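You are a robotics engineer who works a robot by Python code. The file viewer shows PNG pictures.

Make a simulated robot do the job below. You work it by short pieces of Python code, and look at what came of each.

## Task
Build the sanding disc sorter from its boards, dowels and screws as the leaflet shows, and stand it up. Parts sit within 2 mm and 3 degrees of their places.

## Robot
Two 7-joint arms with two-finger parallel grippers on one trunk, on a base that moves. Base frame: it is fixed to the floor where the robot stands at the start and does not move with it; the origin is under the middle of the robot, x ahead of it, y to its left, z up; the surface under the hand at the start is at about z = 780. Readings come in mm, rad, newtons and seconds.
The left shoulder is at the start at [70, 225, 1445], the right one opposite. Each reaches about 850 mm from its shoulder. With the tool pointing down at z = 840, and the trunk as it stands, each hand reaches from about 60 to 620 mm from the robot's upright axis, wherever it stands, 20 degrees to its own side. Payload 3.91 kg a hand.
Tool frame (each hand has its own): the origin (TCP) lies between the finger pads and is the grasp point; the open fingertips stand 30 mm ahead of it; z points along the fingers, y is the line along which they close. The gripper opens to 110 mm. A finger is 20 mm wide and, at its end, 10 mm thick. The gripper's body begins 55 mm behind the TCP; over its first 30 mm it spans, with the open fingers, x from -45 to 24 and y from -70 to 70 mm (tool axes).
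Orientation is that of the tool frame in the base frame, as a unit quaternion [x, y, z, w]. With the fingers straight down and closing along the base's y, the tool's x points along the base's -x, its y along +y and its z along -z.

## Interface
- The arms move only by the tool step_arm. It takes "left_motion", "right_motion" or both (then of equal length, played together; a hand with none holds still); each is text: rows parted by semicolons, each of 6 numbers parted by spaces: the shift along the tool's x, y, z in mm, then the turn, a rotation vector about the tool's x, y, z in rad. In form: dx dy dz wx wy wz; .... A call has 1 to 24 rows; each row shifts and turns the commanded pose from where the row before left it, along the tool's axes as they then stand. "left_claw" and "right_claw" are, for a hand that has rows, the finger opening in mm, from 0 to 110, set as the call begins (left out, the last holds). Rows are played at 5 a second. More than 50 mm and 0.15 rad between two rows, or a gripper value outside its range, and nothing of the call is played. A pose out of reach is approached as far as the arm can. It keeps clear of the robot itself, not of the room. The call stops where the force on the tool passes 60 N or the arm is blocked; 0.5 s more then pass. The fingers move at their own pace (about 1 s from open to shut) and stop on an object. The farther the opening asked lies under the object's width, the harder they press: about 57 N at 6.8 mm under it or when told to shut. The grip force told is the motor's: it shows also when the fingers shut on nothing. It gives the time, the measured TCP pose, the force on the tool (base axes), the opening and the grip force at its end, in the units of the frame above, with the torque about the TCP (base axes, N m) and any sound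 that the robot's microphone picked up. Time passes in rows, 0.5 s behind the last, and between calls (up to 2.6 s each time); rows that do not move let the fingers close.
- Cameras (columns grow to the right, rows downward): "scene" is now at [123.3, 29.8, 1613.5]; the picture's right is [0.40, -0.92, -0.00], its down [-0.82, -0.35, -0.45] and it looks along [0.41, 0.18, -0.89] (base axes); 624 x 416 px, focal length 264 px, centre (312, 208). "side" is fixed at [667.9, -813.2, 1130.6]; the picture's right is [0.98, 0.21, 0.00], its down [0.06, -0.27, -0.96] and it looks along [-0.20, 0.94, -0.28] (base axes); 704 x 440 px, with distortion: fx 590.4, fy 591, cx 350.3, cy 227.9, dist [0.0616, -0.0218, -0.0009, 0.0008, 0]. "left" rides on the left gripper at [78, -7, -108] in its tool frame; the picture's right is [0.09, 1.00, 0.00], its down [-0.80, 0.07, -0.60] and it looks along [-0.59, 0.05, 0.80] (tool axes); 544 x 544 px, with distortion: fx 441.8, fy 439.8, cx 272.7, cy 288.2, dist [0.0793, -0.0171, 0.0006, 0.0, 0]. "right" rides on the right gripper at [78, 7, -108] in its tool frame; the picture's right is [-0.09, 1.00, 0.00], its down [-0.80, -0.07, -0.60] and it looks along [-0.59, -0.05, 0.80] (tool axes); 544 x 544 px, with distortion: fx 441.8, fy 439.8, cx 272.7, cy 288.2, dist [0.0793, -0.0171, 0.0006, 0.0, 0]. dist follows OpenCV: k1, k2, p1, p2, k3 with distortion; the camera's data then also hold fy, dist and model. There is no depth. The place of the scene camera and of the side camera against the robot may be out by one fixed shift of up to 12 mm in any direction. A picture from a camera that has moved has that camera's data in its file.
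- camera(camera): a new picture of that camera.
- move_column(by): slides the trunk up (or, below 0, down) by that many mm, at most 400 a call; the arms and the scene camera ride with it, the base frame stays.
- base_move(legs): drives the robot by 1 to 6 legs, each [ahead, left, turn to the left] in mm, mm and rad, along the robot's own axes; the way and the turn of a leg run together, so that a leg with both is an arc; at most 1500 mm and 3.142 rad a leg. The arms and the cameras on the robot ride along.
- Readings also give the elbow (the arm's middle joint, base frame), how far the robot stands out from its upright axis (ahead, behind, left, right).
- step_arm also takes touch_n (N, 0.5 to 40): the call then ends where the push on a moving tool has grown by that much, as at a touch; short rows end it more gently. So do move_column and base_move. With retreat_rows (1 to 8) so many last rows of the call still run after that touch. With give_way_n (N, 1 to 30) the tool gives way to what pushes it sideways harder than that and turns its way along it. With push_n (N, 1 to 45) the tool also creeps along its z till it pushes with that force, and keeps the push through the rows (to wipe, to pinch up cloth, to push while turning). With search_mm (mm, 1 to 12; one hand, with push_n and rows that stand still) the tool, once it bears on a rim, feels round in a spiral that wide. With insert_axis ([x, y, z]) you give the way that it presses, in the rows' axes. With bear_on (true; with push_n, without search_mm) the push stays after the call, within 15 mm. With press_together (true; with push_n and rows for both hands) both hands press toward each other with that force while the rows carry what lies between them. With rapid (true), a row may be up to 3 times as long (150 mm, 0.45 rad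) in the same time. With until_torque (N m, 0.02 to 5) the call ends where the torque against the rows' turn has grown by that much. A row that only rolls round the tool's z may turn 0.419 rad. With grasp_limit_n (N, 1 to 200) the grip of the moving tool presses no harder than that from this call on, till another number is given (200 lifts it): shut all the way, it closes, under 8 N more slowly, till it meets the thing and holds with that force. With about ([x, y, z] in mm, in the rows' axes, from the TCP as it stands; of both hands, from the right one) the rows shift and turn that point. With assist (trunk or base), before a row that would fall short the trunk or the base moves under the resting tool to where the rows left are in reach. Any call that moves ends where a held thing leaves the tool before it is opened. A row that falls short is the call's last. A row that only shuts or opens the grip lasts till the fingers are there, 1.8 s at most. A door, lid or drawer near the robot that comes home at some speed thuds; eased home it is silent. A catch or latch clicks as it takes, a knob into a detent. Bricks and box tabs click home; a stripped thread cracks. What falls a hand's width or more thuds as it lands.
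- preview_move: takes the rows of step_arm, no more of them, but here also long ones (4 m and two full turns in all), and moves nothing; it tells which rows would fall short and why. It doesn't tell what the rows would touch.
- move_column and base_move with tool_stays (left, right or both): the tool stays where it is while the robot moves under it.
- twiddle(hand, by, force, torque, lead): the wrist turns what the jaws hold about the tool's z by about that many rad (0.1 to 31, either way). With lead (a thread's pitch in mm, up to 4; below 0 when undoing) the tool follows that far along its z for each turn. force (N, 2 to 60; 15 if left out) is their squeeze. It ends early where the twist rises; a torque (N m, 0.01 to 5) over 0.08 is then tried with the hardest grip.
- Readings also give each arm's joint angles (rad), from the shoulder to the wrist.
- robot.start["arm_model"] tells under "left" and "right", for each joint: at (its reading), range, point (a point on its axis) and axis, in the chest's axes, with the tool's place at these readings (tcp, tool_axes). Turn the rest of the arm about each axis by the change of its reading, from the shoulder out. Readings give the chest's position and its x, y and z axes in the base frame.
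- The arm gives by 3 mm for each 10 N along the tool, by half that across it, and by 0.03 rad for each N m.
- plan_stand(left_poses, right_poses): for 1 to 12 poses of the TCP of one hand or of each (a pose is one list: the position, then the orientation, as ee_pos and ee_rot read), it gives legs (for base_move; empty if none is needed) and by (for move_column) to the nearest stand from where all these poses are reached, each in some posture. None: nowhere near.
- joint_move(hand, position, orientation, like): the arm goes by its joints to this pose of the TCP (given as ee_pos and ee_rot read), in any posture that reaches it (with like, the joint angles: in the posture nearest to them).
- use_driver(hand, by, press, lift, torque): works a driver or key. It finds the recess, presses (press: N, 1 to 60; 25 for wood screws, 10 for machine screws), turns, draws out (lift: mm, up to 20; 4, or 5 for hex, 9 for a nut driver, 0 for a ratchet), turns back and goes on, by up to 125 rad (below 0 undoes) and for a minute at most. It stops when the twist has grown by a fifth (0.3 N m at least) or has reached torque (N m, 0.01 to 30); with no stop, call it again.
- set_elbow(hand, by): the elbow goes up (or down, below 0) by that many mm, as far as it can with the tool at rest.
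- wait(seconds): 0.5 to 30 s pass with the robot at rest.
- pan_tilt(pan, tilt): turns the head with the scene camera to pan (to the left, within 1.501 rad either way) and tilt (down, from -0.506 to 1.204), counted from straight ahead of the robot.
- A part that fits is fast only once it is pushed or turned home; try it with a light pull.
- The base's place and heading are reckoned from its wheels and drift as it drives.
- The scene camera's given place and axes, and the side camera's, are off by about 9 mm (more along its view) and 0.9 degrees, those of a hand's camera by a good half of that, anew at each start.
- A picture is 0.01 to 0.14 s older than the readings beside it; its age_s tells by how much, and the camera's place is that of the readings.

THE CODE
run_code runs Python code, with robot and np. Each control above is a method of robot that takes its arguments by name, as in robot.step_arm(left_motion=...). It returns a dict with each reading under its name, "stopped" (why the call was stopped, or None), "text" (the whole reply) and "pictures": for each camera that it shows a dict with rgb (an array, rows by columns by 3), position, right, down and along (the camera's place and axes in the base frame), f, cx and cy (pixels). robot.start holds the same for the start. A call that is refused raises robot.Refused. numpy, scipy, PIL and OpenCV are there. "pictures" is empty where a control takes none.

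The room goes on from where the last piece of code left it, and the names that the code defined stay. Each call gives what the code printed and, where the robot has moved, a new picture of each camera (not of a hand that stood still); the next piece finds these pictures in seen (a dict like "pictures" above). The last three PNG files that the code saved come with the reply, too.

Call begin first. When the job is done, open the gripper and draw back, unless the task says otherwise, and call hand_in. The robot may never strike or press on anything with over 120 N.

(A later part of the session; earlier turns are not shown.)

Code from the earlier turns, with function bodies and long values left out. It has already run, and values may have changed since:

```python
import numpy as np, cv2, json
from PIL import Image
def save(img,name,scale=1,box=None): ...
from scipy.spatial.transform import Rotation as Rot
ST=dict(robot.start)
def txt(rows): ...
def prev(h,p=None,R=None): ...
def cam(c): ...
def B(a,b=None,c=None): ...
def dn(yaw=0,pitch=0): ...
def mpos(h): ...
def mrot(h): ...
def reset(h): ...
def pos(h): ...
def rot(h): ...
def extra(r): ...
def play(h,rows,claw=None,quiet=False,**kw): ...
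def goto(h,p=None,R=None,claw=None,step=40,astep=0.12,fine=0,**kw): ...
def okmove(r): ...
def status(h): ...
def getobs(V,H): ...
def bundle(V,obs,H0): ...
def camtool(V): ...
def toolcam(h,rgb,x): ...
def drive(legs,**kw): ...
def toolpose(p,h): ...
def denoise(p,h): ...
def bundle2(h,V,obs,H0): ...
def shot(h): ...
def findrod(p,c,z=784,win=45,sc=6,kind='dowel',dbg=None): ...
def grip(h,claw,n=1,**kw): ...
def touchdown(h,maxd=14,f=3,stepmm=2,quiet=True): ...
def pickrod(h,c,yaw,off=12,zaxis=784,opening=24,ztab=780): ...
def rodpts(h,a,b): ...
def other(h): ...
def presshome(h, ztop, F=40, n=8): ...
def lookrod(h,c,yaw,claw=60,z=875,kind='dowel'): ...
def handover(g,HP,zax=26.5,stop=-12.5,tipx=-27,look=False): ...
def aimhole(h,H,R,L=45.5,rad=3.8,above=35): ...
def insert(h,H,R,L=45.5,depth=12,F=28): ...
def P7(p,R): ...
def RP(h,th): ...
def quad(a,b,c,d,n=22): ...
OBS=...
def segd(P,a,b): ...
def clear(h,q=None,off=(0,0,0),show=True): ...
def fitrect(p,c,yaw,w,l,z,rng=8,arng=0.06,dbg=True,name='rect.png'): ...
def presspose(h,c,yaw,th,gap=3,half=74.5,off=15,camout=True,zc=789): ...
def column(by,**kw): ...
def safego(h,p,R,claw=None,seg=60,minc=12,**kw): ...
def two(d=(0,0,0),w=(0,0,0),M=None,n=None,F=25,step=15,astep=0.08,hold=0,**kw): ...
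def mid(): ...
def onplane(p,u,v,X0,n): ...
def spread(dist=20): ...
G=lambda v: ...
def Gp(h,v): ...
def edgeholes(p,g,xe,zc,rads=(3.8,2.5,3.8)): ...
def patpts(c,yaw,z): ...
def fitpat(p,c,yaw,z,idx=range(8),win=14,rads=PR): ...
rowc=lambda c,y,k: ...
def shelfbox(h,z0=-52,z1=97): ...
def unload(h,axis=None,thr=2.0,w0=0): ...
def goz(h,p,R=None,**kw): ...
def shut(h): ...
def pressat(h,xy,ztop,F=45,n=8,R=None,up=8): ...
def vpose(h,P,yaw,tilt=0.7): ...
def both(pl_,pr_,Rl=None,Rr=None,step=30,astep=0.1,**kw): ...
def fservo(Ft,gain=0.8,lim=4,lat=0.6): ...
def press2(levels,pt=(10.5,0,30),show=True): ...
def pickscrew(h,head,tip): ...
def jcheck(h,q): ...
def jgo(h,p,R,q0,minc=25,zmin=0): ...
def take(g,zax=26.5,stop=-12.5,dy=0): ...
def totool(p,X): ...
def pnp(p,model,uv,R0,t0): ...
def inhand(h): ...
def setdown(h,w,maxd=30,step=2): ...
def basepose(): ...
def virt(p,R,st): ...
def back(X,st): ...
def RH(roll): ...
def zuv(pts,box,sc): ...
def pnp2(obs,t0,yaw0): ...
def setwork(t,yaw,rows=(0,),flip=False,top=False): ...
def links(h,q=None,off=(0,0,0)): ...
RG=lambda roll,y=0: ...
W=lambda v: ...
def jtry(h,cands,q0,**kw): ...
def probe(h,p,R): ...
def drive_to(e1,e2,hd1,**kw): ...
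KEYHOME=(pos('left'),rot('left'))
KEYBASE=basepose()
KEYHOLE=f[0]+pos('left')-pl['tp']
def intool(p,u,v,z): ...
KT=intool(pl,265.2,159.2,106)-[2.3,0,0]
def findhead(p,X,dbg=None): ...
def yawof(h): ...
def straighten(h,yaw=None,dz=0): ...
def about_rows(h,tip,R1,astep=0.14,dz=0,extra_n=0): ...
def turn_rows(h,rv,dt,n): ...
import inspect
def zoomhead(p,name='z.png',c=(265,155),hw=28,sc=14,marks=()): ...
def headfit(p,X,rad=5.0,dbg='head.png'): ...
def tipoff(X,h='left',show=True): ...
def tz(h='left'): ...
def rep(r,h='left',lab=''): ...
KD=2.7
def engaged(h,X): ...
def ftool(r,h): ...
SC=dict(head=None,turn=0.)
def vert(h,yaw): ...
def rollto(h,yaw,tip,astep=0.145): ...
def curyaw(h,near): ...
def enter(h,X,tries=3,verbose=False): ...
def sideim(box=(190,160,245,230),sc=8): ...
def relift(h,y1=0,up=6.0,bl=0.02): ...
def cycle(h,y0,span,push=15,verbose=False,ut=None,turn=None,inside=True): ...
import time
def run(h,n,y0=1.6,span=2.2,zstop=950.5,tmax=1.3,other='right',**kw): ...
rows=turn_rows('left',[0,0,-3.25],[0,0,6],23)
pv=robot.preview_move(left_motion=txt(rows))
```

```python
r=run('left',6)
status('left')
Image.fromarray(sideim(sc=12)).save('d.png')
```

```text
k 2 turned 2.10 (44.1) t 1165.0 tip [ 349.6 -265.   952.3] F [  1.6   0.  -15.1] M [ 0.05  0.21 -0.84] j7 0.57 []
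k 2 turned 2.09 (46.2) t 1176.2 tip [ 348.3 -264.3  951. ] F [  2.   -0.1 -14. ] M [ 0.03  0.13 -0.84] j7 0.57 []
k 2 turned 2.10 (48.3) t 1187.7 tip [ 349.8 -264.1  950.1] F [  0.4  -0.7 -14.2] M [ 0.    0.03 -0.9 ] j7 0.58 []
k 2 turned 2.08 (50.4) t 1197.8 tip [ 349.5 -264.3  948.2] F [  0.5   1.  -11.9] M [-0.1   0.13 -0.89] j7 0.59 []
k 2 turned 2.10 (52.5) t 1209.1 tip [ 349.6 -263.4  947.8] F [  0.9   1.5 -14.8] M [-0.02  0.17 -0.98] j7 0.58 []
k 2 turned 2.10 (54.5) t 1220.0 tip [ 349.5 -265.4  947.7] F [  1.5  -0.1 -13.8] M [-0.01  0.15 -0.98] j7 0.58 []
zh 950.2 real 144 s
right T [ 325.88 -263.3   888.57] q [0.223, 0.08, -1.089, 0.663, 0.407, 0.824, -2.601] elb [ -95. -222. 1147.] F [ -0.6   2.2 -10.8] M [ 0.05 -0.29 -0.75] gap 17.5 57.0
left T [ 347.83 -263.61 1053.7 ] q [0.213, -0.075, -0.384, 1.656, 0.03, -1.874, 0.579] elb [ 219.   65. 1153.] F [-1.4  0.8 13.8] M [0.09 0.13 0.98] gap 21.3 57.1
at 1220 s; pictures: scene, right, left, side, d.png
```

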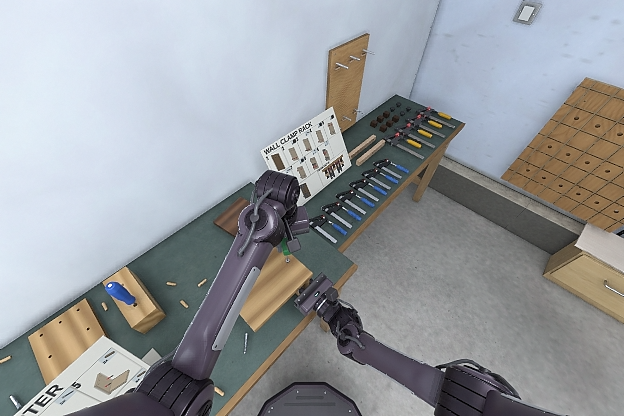

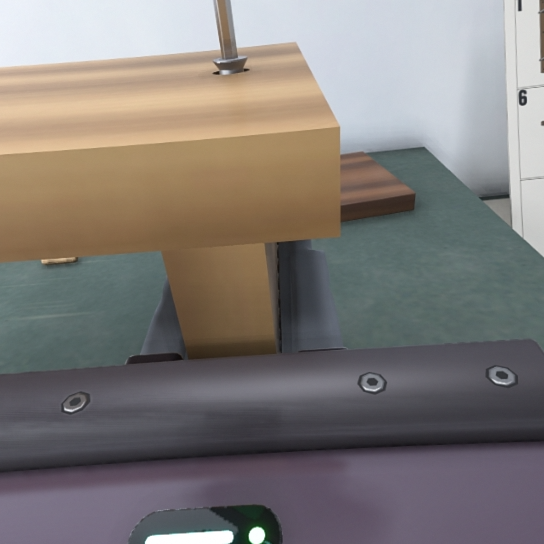

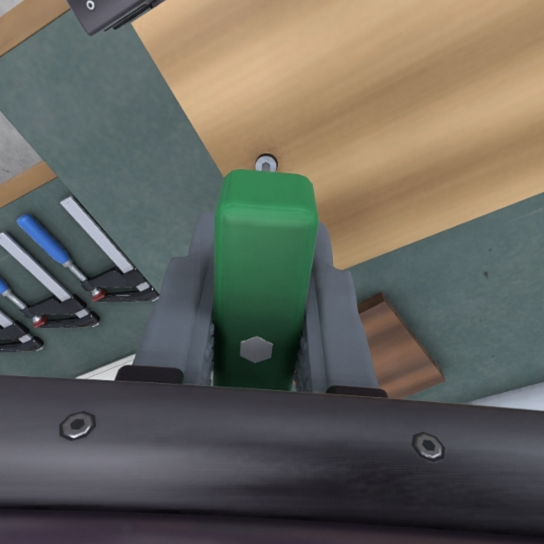

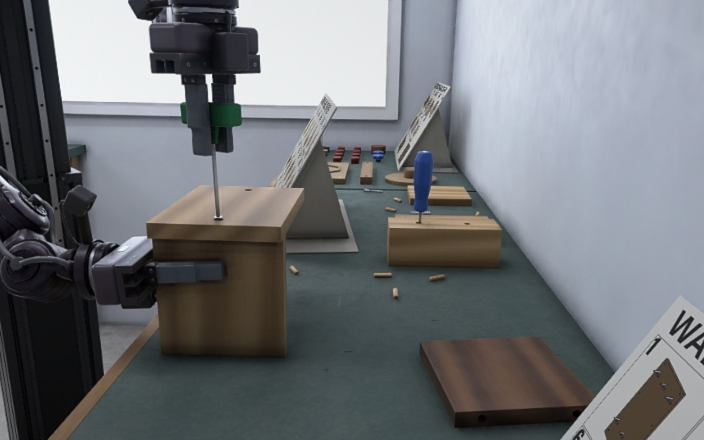

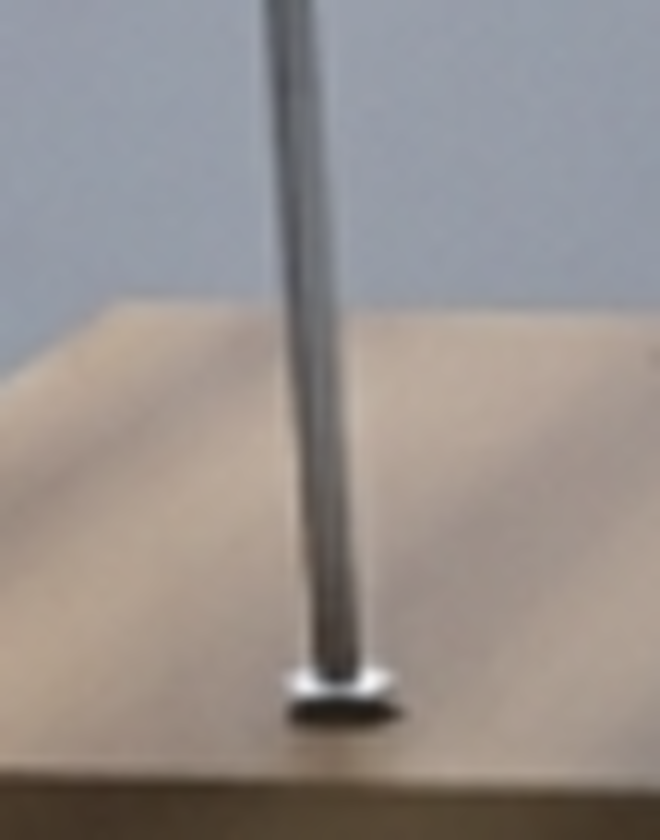

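```python
def slowcycle(h,y0=1.6,span=2.2,da=0.09,ut=0.3,push=15):
    r=cycle(h,y0,span,turn=0.2,push=push)
    y1=y0-span;ys=SC['yaw'];n=int(np.ceil((ys-y1)/da));rows=turn_rows(h,[0,0,ys-y1],[0,0,0],n)
    r=play(h,rows,push_n=push,until_torque=ut,quiet=True)
    ye=curyaw(h,(ys+y1)/2);did=ys-ye;SC['turn']+=did;SC['yaw']=ye;SC['zh']-=did*3/2/np.pi
    rep(r,h,'   slow turned %.2f (%.1f)'%(did,SC['turn']));return r
def rim(box=(200,35,265,90),sc=7):
    im=cam('right')['rgb'][box[1]:box[3],box[0]:box[2]];return cv2.resize(np.ascontiguousarray(im),None,fx=sc,fy=sc,interpolation=cv2.INTER_CUBIC)
ims=[rim()]
for i in range(2):
    r=slowcycle('left');ims.append(rim())
    if not okmove(r): break
Image.fromarray(np.hstack(ims)).save('d.png');status('left');status('right')
```

```text
k 2 turned 0.21 (54.8) t 1228.0 tip [ 349.3 -264.   947.7] F [ -1.3   1.6 -13.6] M [-0.15 -0.17 -0.97] j7 1.98 []
   slow turned 1.88 (56.6) t 1232.7 tip [ 350.4 -264.8  945.7] F [  1.4   2.1 -15.7] M [-0.06  0.13 -1.03] j7 0.57 []
k 2 turned 0.20 (56.8) t 1241.7 tip [ 350.2 -264.   945.6] F [ -1.    1.8 -13.6] M [-0.23 -0.15 -1.01] j7 1.99 []
   slow turned 1.90 (58.7) t 1246.5 tip [ 349.2 -265.9  944.7] F [  2.9   0.1 -13.5] M [-0.08  0.22 -1.01] j7 0.57 []
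left T [ 349.19 -264.55 1050.7 ] q [0.218, -0.087, -0.367, 1.641, 0.024, -1.876, 0.567] elb [ 217.   63. 1152.] F [-2.1  1.8 13.5] M [0.21 0.14 1.01] gap 21.4 56.6
right T [ 325.88 -263.3   888.57] q [0.223, 0.08, -1.089, 0.667, 0.408, 0.819, -2.602] elb [ -95. -227. 1152.] F [  1.4   0.7 -10.3] M [ 0.06 -0.36 -0.86] gap 17.5 57.1
at 1247 s; pictures: scene, side, d.png
```

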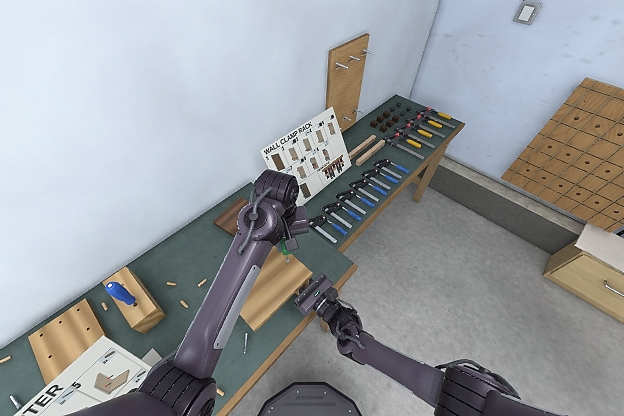

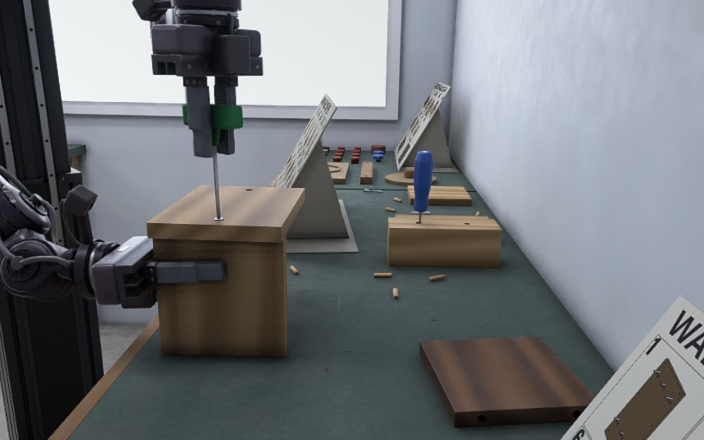

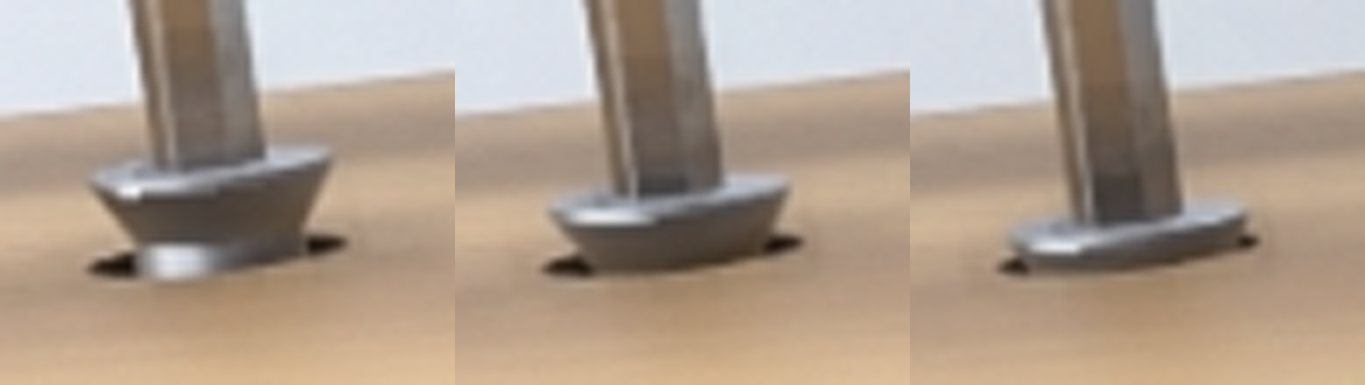

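```python
ims=[rim()]
r=slowcycle('left',da=0.08);ims.append(rim())
Image.fromarray(np.hstack(ims)).save('d.png');status('left');status('right')
```

```text
k 2 turned 0.20 (58.9) t 1255.3 tip [ 350.2 -263.5  943.7] F [ -0.8   2.7 -13.6] M [-0.23 -0.11 -1.07] j7 1.97 []
   slow turned 1.90 (60.8) t 1260.6 tip [ 349.6 -265.8  945.4] F [  1.8  -0.4 -14.4] M [ 0.08  0.17 -1.04] j7 0.57 []
left T [ 348.35 -263.5  1051.4 ] q [0.208, -0.077, -0.377, 1.655, 0.03, -1.864, 0.572] elb [ 216.   66. 1154.] F [-1.7  0.8 14.4] M [0.03 0.2  1.04] gap 21.4 57.7
right T [ 325.88 -263.3   888.57] q [0.223, 0.08, -1.089, 0.665, 0.408, 0.82, -2.602] elb [ -93. -221. 1153.] F [  0.6   2.2 -10.1] M [-0.02 -0.27 -0.77] gap 17.5 57.3
at 1261 s; pictures: scene, side, d.png
```

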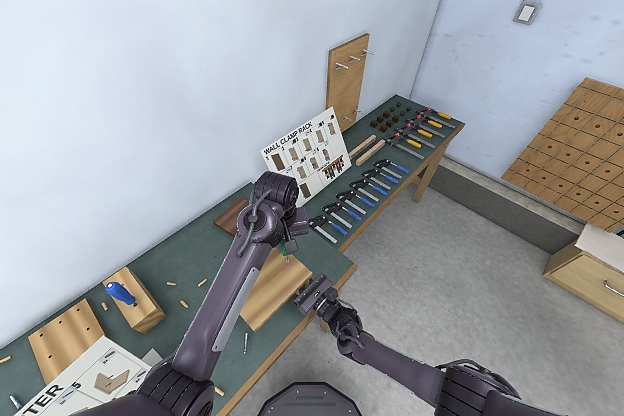

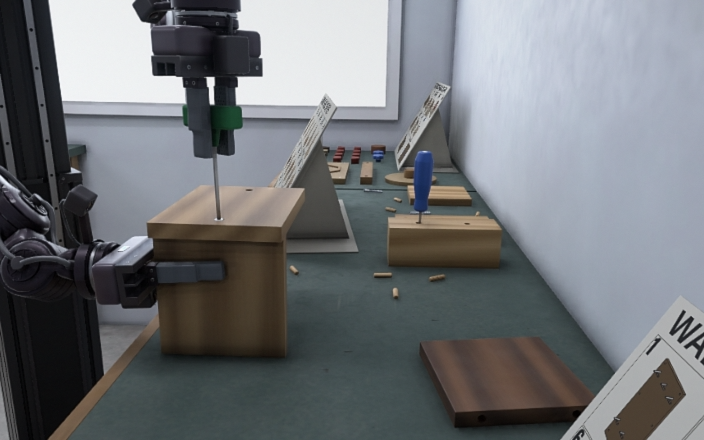

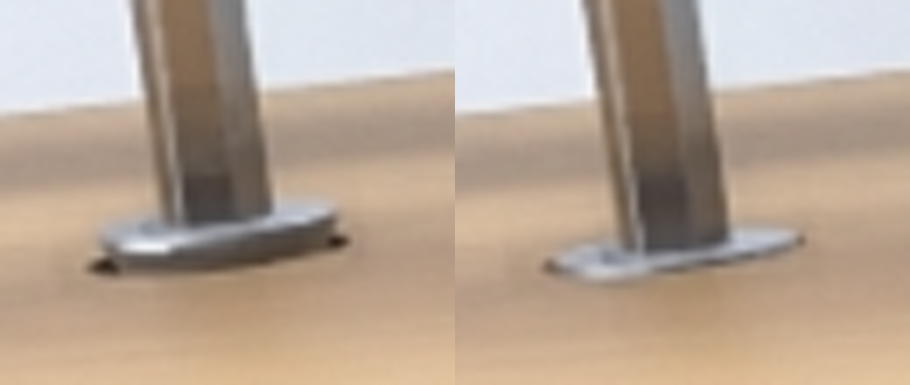

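```python
def snug(h,y1,Tstop=1.4,da=0.12,push=15):
    out=[]
    while SC['yaw']-da>y1:
        r=play(h,turn_rows(h,[0,0,da],[0,0,0],2),push_n=push,quiet=True);F,M=ftool(r,h);SC['yaw']=curyaw(h,SC['yaw']-da);SC['turn']+=da
        out.append((round(SC['yaw'],2),round(-M[2],2),r[h+'_finger_gap']))
        if extra(r): print(extra(r))
        if -M[2]>Tstop or not okmove(r): print(out);return True
    print(out);return False
ims=[rim()]
r=cycle('left',1.6,2.2,turn=0.05)
print(snug('left',-0.6));ims.append(rim())
Image.fromarray(np.hstack(ims)).save('d.png');status('left');status('right')
```

```text
k 2 turned 0.05 (60.9) t 1269.3 tip [ 350.6 -262.8  944.2] F [ -1.4   1.4 -13.9] M [-0.17 -0.17 -1.1 ] j7 2.08 []
[(np.float64(1.33), np.float64(1.09), 21.4), (np.float64(1.21), np.float64(0.17), 21.4), (np.float64(1.09), np.float64(1.07), 21.4), (np.float64(0.97), np.float64(1.16), 21.4), (np.float64(0.86), np.float64(1.47), 21.4)]
True
left T [ 348.37 -264.61 1049.4 ] q [0.307, 0.021, -0.592, 1.597, 0.616, -1.901, 1.653] elb [ 257.   65. 1160.] F [-1.6  0.9 14.8] M [0.13 0.04 1.47] gap 21.4 57.0
right T [ 325.88 -263.3   888.57] q [0.218, 0.075, -1.082, 0.661, 0.414, 0.822, -2.602] elb [ -94. -219. 1150.] F [ -0.3   3.  -11.6] M [ 0.1  -0.33 -1.15] gap 17.5 56.7
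at 1274 s; pictures: scene, right, left, side, d.png
```

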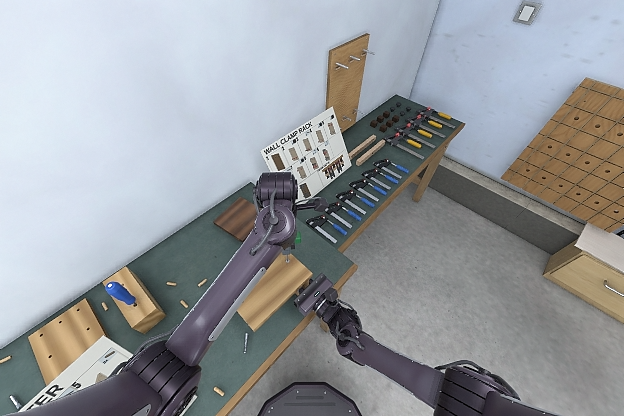

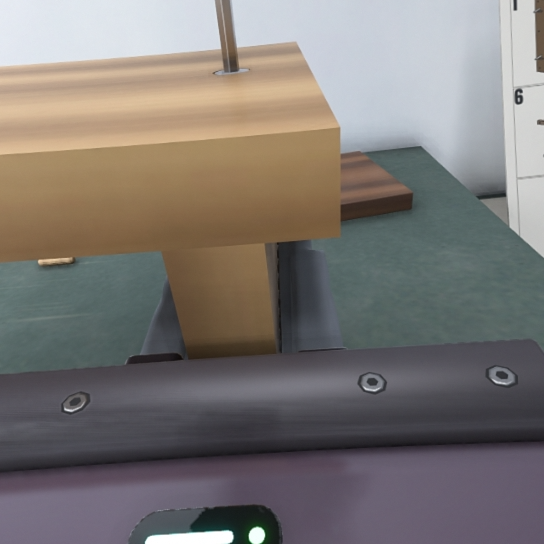

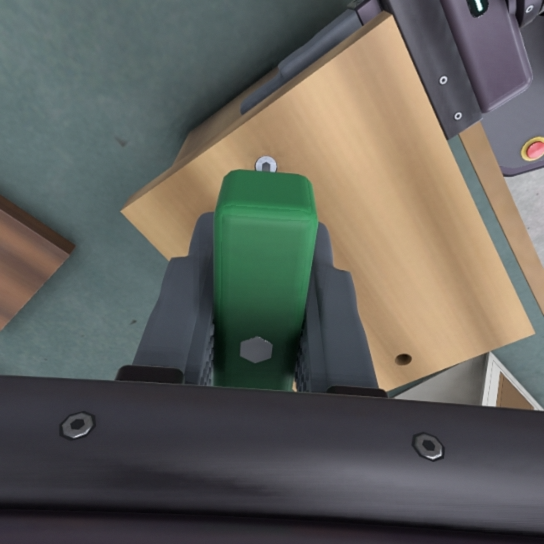

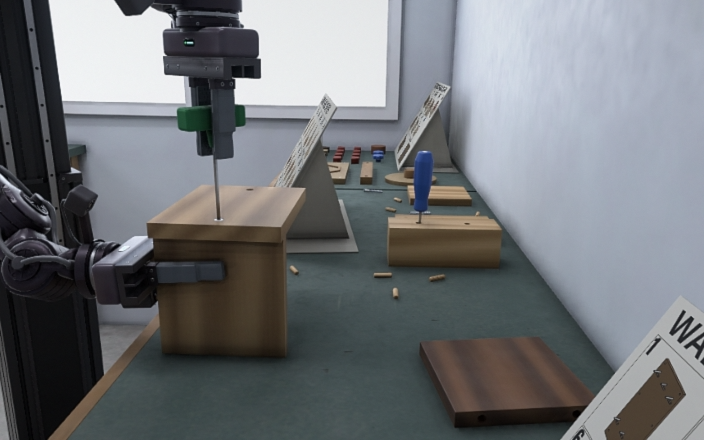

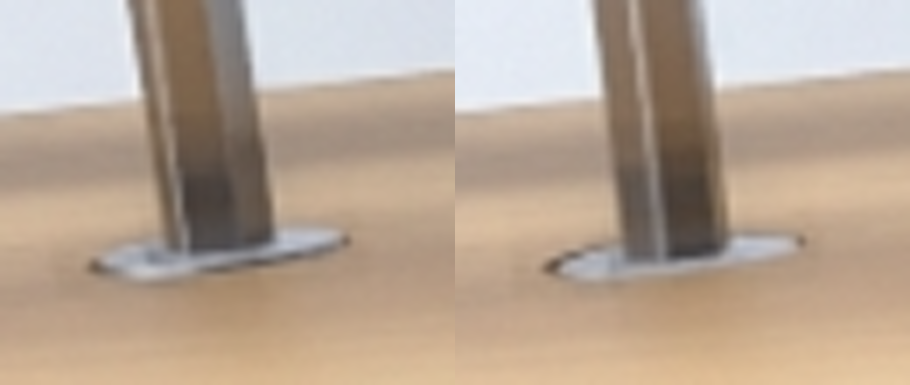

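```python
h='left'
r=play(h,turn_rows(h,[0,0,0.05],[0,0,0],2),push_n=15,quiet=True);rep(r)
r=relift(h,0,up=8,bl=0.03);rep(r)
r=goto(h,pos(h)+[0,0,20],None,step=15);rep(r)
status('left');status('right')
p=shot('left');zoomhead(p,c=(265,148))
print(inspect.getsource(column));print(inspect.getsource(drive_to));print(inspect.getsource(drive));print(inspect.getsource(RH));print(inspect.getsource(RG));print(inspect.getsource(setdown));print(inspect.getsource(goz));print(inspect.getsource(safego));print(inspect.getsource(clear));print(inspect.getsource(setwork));print(OBS)
```

```text
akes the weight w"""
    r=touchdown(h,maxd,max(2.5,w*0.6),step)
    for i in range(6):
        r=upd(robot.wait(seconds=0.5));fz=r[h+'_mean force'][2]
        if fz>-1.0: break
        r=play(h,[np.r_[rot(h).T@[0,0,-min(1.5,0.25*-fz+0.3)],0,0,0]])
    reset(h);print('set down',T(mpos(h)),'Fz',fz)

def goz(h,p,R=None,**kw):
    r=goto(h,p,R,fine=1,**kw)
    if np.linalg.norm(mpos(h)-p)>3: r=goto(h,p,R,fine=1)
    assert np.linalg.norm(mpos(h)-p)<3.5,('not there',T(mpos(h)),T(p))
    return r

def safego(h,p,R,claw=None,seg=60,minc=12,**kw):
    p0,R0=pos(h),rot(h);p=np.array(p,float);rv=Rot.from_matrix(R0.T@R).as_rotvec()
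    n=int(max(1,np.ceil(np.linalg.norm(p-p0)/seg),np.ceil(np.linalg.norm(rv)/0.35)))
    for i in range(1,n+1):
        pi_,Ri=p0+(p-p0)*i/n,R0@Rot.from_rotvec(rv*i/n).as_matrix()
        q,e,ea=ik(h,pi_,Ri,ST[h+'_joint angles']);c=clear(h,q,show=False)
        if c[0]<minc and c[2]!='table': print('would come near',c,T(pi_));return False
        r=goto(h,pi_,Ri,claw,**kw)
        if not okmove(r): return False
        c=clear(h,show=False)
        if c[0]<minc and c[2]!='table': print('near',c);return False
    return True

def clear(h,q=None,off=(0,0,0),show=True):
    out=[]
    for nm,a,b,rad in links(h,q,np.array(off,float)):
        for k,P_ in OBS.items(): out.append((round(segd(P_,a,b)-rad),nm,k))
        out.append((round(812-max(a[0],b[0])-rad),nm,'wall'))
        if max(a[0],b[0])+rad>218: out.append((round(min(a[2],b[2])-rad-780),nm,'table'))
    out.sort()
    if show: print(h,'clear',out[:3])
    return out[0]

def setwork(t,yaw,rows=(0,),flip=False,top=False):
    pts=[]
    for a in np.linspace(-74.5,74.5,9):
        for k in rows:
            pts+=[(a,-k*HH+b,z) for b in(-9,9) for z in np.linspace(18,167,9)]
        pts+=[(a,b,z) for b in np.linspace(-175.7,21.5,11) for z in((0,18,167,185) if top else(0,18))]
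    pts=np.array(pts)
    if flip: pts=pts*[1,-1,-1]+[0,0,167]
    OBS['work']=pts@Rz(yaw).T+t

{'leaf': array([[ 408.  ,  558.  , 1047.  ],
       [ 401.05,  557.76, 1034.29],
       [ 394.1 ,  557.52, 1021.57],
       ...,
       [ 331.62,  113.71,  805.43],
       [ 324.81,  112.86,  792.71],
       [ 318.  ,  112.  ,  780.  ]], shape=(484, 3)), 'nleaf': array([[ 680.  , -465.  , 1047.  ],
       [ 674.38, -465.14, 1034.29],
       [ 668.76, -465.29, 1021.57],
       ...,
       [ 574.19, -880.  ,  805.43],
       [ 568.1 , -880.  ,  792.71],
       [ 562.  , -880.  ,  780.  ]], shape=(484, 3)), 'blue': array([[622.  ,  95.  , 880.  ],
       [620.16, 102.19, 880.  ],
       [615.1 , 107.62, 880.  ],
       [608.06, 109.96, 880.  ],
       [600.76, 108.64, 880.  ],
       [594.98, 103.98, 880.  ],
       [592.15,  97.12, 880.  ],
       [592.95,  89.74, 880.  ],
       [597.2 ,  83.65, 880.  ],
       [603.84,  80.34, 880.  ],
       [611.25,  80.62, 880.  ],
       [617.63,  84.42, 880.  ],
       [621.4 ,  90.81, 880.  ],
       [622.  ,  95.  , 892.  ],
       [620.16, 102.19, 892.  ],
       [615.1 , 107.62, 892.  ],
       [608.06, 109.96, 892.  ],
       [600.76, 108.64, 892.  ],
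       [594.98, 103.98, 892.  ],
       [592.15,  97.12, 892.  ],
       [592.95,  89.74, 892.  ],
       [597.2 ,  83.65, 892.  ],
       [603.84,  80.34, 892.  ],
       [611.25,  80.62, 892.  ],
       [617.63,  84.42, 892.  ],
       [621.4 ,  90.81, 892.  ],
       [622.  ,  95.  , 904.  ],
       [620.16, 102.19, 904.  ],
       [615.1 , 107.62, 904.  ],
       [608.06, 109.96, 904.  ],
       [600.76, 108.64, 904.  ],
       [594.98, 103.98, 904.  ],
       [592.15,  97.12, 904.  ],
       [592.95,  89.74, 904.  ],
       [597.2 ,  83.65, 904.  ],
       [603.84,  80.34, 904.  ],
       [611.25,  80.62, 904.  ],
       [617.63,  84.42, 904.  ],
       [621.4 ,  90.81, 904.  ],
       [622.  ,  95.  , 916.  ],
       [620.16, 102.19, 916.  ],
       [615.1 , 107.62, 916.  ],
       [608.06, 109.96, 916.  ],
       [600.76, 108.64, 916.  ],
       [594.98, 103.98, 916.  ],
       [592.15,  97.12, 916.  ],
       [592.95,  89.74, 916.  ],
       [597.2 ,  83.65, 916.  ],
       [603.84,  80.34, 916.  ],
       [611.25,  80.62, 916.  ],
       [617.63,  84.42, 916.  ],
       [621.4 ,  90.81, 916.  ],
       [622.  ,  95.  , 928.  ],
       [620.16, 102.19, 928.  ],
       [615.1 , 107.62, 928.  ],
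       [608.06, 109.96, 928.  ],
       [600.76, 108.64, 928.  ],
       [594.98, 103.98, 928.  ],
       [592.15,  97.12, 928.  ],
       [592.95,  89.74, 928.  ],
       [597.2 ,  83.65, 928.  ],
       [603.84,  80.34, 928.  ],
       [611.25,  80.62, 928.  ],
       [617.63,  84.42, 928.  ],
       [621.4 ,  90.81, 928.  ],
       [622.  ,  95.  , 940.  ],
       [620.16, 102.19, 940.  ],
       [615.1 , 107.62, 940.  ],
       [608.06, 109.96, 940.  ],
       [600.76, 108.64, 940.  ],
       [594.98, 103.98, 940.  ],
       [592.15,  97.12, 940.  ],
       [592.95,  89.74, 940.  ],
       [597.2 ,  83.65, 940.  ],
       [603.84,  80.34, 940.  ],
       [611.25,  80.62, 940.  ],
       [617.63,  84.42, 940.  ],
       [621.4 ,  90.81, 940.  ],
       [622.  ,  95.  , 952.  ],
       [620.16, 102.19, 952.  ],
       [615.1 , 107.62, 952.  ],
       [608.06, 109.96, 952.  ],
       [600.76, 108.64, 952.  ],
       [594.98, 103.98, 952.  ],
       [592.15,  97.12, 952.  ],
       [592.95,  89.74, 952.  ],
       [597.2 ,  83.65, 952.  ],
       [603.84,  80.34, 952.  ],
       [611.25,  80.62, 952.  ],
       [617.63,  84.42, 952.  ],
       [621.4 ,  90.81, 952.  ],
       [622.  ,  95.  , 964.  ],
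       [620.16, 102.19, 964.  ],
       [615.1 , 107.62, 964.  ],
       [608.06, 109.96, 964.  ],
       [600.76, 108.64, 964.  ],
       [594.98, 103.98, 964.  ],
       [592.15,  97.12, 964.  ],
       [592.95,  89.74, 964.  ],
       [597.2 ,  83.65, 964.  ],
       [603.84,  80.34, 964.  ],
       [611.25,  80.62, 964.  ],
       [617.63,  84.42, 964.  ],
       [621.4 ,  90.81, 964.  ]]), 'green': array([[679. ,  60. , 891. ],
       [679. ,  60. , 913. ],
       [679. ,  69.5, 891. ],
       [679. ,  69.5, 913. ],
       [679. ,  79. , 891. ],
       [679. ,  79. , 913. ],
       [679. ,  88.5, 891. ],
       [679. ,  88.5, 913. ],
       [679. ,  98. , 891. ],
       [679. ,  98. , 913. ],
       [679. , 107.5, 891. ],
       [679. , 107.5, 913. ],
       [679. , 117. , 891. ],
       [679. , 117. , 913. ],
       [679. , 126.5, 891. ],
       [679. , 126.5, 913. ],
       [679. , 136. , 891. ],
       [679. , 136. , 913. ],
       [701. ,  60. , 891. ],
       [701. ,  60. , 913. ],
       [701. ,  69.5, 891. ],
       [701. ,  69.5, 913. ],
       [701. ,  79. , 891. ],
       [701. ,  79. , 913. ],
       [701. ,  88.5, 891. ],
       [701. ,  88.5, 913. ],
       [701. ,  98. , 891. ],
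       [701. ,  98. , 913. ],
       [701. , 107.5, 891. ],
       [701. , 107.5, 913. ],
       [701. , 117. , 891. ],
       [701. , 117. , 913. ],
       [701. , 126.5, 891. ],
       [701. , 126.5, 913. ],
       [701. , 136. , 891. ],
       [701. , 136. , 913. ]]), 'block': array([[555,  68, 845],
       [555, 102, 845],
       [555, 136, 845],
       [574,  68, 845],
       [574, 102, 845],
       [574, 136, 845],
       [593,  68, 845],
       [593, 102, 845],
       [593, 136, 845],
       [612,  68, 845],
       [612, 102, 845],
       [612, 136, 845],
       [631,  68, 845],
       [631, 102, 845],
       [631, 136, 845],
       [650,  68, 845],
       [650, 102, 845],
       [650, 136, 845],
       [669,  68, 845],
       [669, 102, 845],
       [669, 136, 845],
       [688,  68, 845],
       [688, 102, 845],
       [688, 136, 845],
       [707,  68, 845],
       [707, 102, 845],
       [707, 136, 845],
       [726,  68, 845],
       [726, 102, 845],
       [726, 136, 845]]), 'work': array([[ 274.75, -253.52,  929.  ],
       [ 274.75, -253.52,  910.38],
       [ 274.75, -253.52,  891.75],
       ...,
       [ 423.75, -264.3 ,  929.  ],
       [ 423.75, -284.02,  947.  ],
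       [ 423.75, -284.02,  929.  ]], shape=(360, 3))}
at 1277 s; pictures: scene, right, left, side, z.png
```

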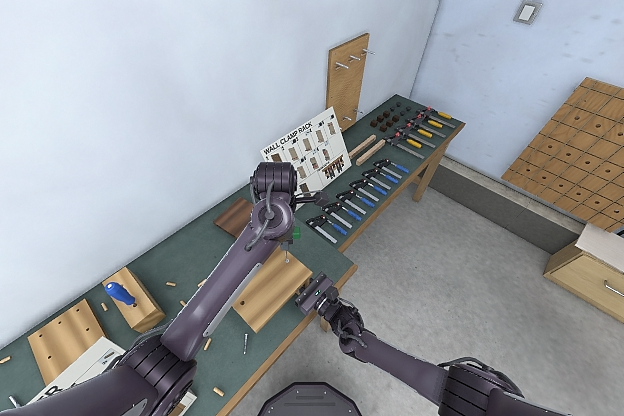

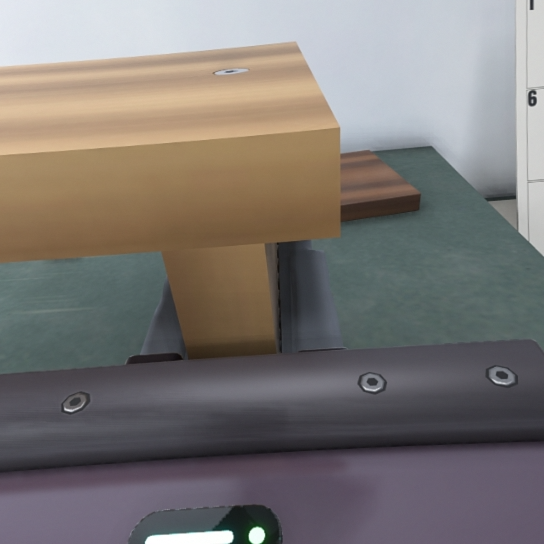

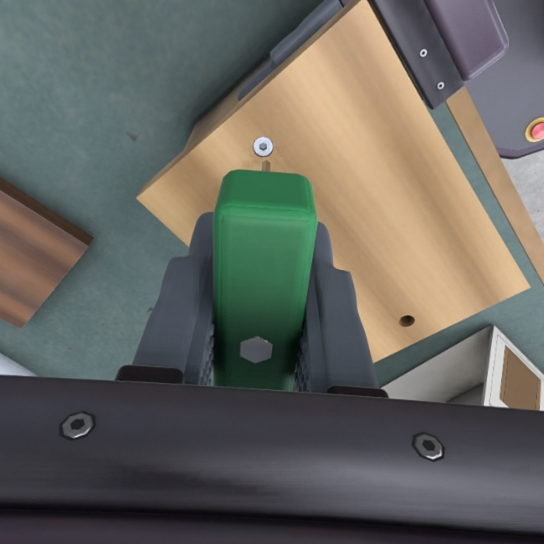

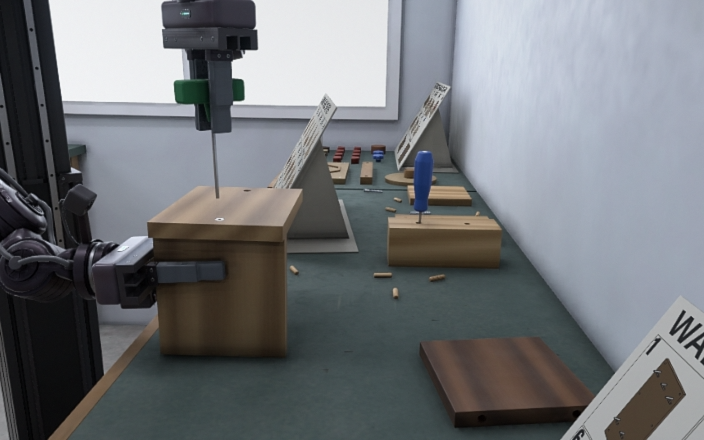

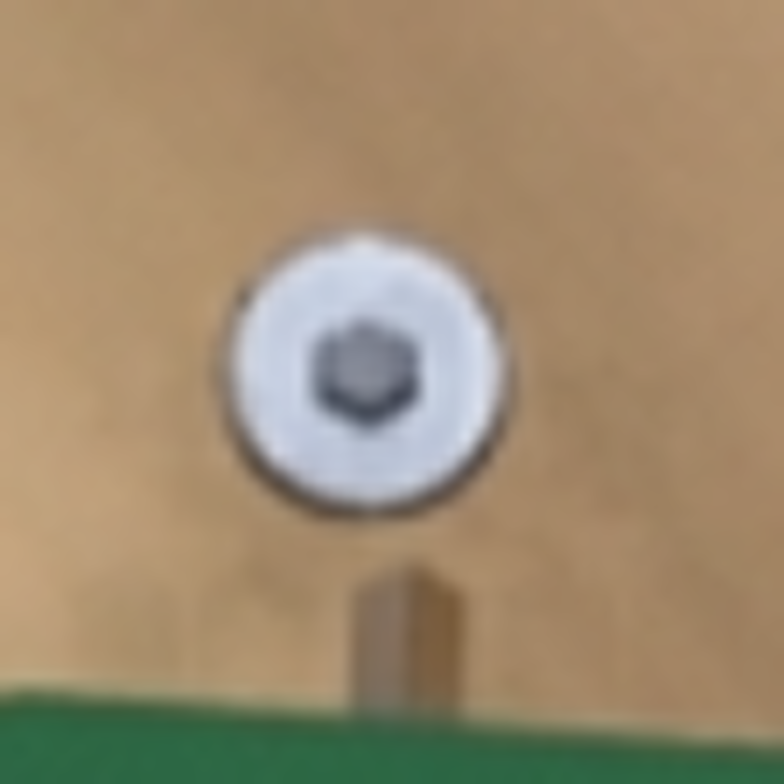

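```python
status('left');status('right');print(basepose())
print(KEYHOME,KEYHOLE,KEYBASE)
```

```text
left T [ 348.95 -263.85 1077.55] q [0.335, 0.045, -0.6, 1.663, 0.593, -1.983, 1.644] elb [ 269.   63. 1160.] F [-0.7  0.5  0.5] M [0.04 0.02 0.01] gap 21.4 57.2
right T [ 325.88 -263.3   888.57] q [0.232, 0.099, -1.11, 0.682, 0.398, 0.813, -2.604] elb [ -98. -229. 1150.] F [-1.  -0.6 -3.8] M [-0.34 -0.01  0.  ] gap 17.5 57.5
(array([-26.79,  38.22]), -0.8150000000000001)
(array([664.67, 210.43, 885.77]), array([[ 0.18, -0.98,  0.  ],
       [-0.98, -0.18,  0.01],
       [-0.01, -0.  , -1.  ]])) [663.12 212.51 848.13] (array([-26.79,  38.22]), -0.8150000000000001)
at 1277 s; pictures: none, as the robot has not moved
```

```python
print(prev('left',B(520,-60,1095),dn(0.75)))
ok=safego('left',B(520,-60,1095),dn(0.75));print(ok);status('left');clear('left')
def pathrows(h,wps,step=50,astep=0.15):
    p0,R0=pos(h),rot(h);rows=[]
    for p_,R_ in wps:
        rows.append(np.r_[R0.T@(p_-p0),Rot.from_matrix(R0.T@R_).as_rotvec()]);p0,R0=p_,R_
    return rows
def pv(h,wps): return robot.preview_move(**{h+'_motion':txt(pathrows(h,wps))})['text']
for dz in (0,-60):
    st=(-26.8,38.2,-0.815,dz)
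    wps=[virt(B(326,-263,925),RH(np.pi),st),virt(B(290,-255,925),RH(np.pi),st)]+[virt(B(290,-255,925),RH(a),st) for a in np.linspace(np.pi,0,9)[1:]]+[virt(B(285,-255,838),RH(0),st),virt(B(195,-255,838),RH(0),st)]
    print(dz,pv('right',wps))
```

```text
left hand would fall short: row 6 (row 6: joint 6 at its end (1 is at the shoulder); short by 10.0 mm and 0.0 rad; another posture of the arm reaches the last pose; with assist the robot looks for a place from which the rows are in reach)
  >> left ['left hand out of reach, approached as far as the arm can: row 1 (row 1: joint 6 at its end (1 is at the shoulder); short by 19.0 mm and 0.0 rad)']
False
left T [ 491.32  -92.25 1089.7 ] q [0.089, 0.049, 0.119, 1.922, 0.084, -2.012, 1.382] elb [ 227.  122. 1145.] F [ 0.6 -0.4 -0.1] M [-0.   -0.02  0.02] gap 21.4 57.0
left clear [(123, 'finger', 'work'), (134, 'finger', 'work'), (169, 'fore', 'leaf')]
0 every row is in reach
-60 every row is in reach
at 1281 s; pictures: scene, left, side
```

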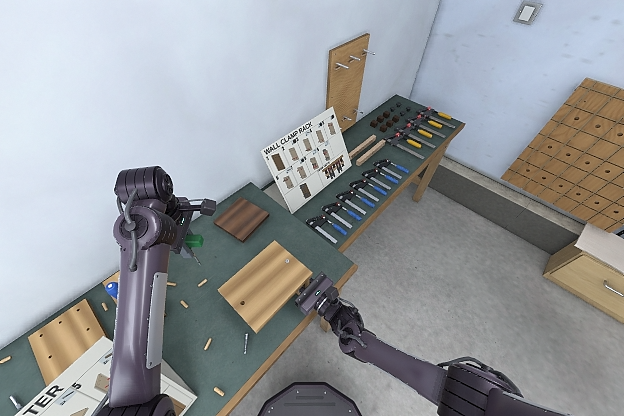

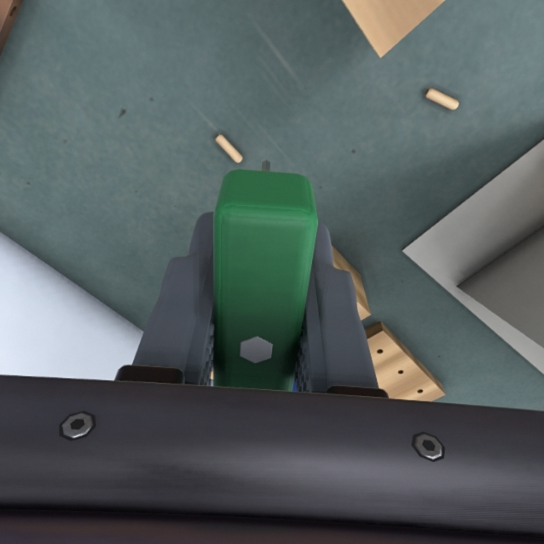

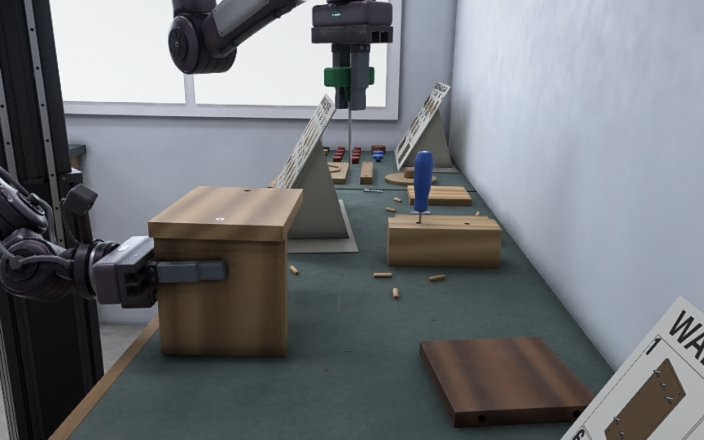

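```python
h='right';reset(h)
r=goto(h,B(326,-263,925),RH(np.pi),step=12);status(h)
r=goto(h,B(290,-255,925),RH(np.pi),step=15);status(h)
for a in (0.75*np.pi,0.5*np.pi):
    r=goto(h,B(290,-255,925),RH(a),astep=0.08);status(h);assert okmove(r)
```

```text
right T [ 325.56 -262.68  924.2 ] q [0.202, 0.253, -1.162, 1.005, 0.407, 0.578, -2.602] elb [-140. -252. 1152.] F [ 0.2 -1.  -6.5] M [-0.28  0.14 -0.02] gap 17.5 57.2
right T [ 289.97 -254.66  924.93] q [0.136, 0.347, -1.178, 1.124, 0.442, 0.572, -2.609] elb [-172. -256. 1157.] F [ 0.4  0.1 -6.9] M [-0.32  0.21  0.  ] gap 17.5 57.0
right T [ 289.96 -254.74  924.92] q [0.047, 0.312, -0.972, 1.148, 0.213, 0.611, -2.019] elb [-182. -235. 1152.] F [-0.6  0.6 -7.7] M [-0.16  0.16  0.01] gap 17.5 56.9
right T [ 290.   -254.77  924.87] q [-0.023, 0.257, -0.77, 1.15, -0.038, 0.628, -1.431] elb [-184. -211. 1147.] F [ 0.1 -0.5 -7.2] M [0.09 0.16 0.02] gap 17.5 56.6
at 1289 s; pictures: scene, right, side
```

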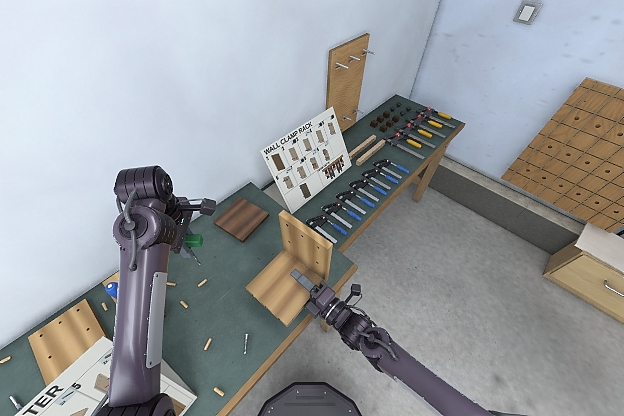

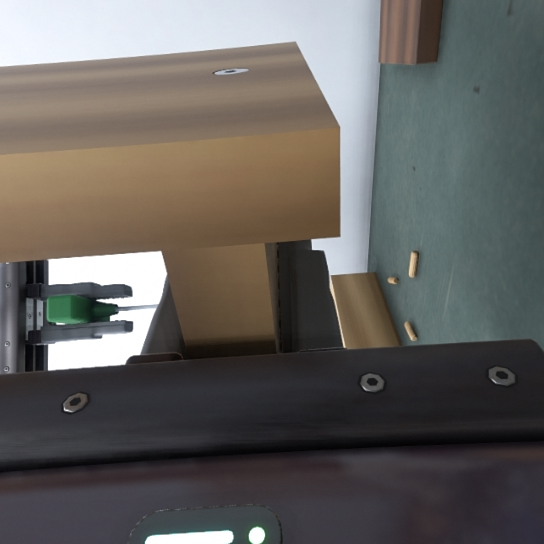

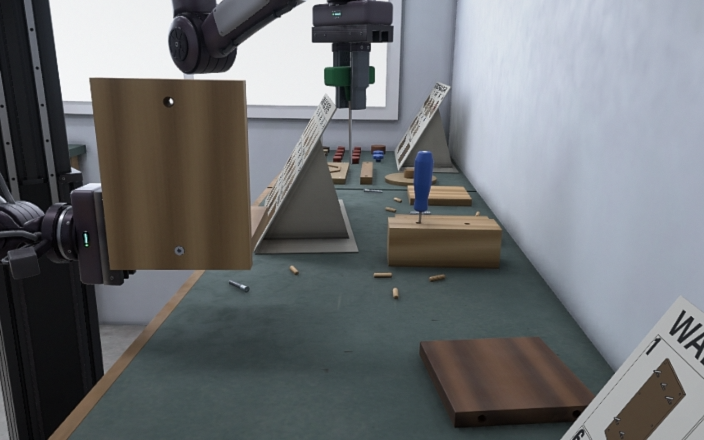

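```python
for a in (0.25*np.pi,0):
    r=goto(h,B(290,-245,925),RH(a),astep=0.08);status(h);assert okmove(r)
r=goto(h,B(288,-235,855),RH(0),step=15,fine=1);status(h)
s2=cam('side');save(s2['rgb'],'d.png',3,box=(0,200,330,440))
```

```text
right T [ 289.8  -244.96  924.8 ] q [-0.099, 0.166, -0.572, 1.145, -0.278, 0.609, -0.859] elb [-178. -181. 1145.] F [-0.6  0.7 -7.2] M [0.31 0.19 0.  ] gap 17.5 57.4
right T [ 290.12 -244.43  924.97] q [-0.143, 0.051, -0.337, 1.115, -0.56, 0.531, -0.305] elb [-163. -152. 1141.] F [ 0.9 -0.1 -6.4] M [0.31 0.15 0.02] gap 17.5 57.5
right T [ 288.13 -235.12  854.8 ] q [0.096, -0.002, -0.483, 0.585, -0.518, 0.848, -0.365] elb [-101. -192. 1142.] F [ 0.6  0.1 -7.4] M [0.3  0.14 0.01] gap 17.5 56.7
at 1296 s; pictures: scene, right, side, d.png
```

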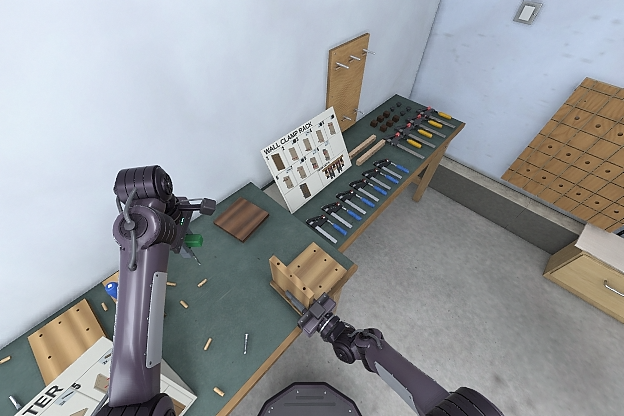

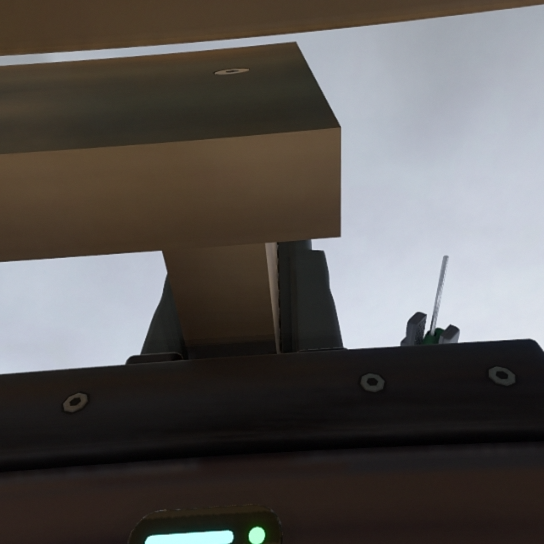

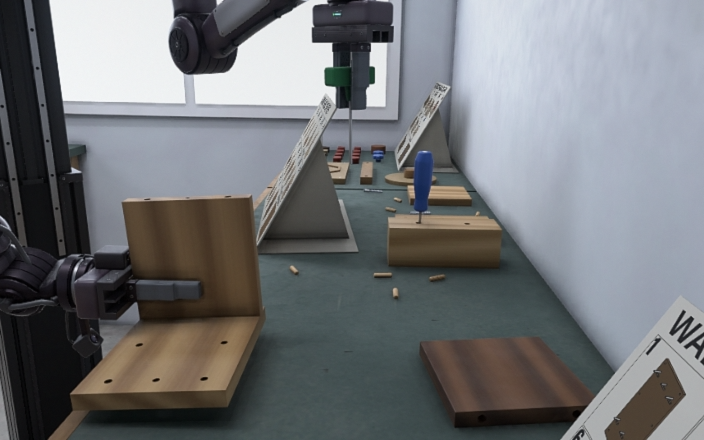

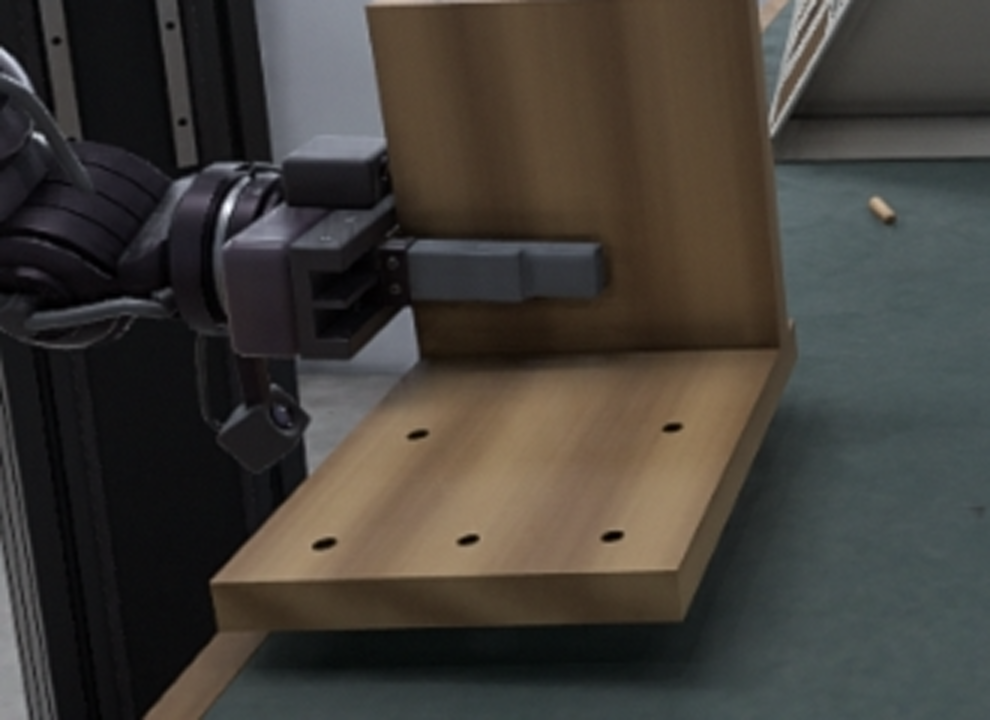

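```python
r=goto(h,B(288,-235,845),RH(0),step=6)
setdown(h,7.0);status(h)
r=grip(h,40,4);status(h)
r=goto(h,pos(h)+B(-40,0,0),None,step=10);status(h)
r=goto(h,pos(h)+B(-60,0,0),None,step=20);status(h)
```

```text
set down [ 290.35 -235.59  840.5 ] Fz 5.64
right T [ 290.35 -235.59  840.5 ] q [0.188, -0.042, -0.543, 0.396, -0.473, 0.939, -0.335] elb [ -74. -201. 1151.] F [1.2 0.9 3.9] M [ 0.24  0.69 -0.01] gap 17.5 57.6
right T [ 290.02 -235.43  840.  ] q [0.194, -0.044, -0.552, 0.386, -0.468, 0.953, -0.33] elb [ -74. -198. 1152.] F [ 0.2 -0.1  0.5] M [-0.01 -0.03  0.03] gap 39.7 0.0
right T [ 249.34 -235.43  839.67] q [0.065, 0.045, -0.503, 0.562, -0.539, 0.929, -0.375] elb [-121. -194. 1141.] F [-0.2 -0.2  1. ] M [0.04 0.01 0.02] gap 39.7 0.0
right T [ 189.01 -235.07  839.65] q [-0.08, 0.154, -0.457, 0.728, -0.597, 0.934, -0.396] elb [-175. -183. 1143.] F [0.2 0.8 0.2] M [0.02 0.02 0.01] gap 39.7 0.1
at 1304 s; pictures: scene, right, side
```

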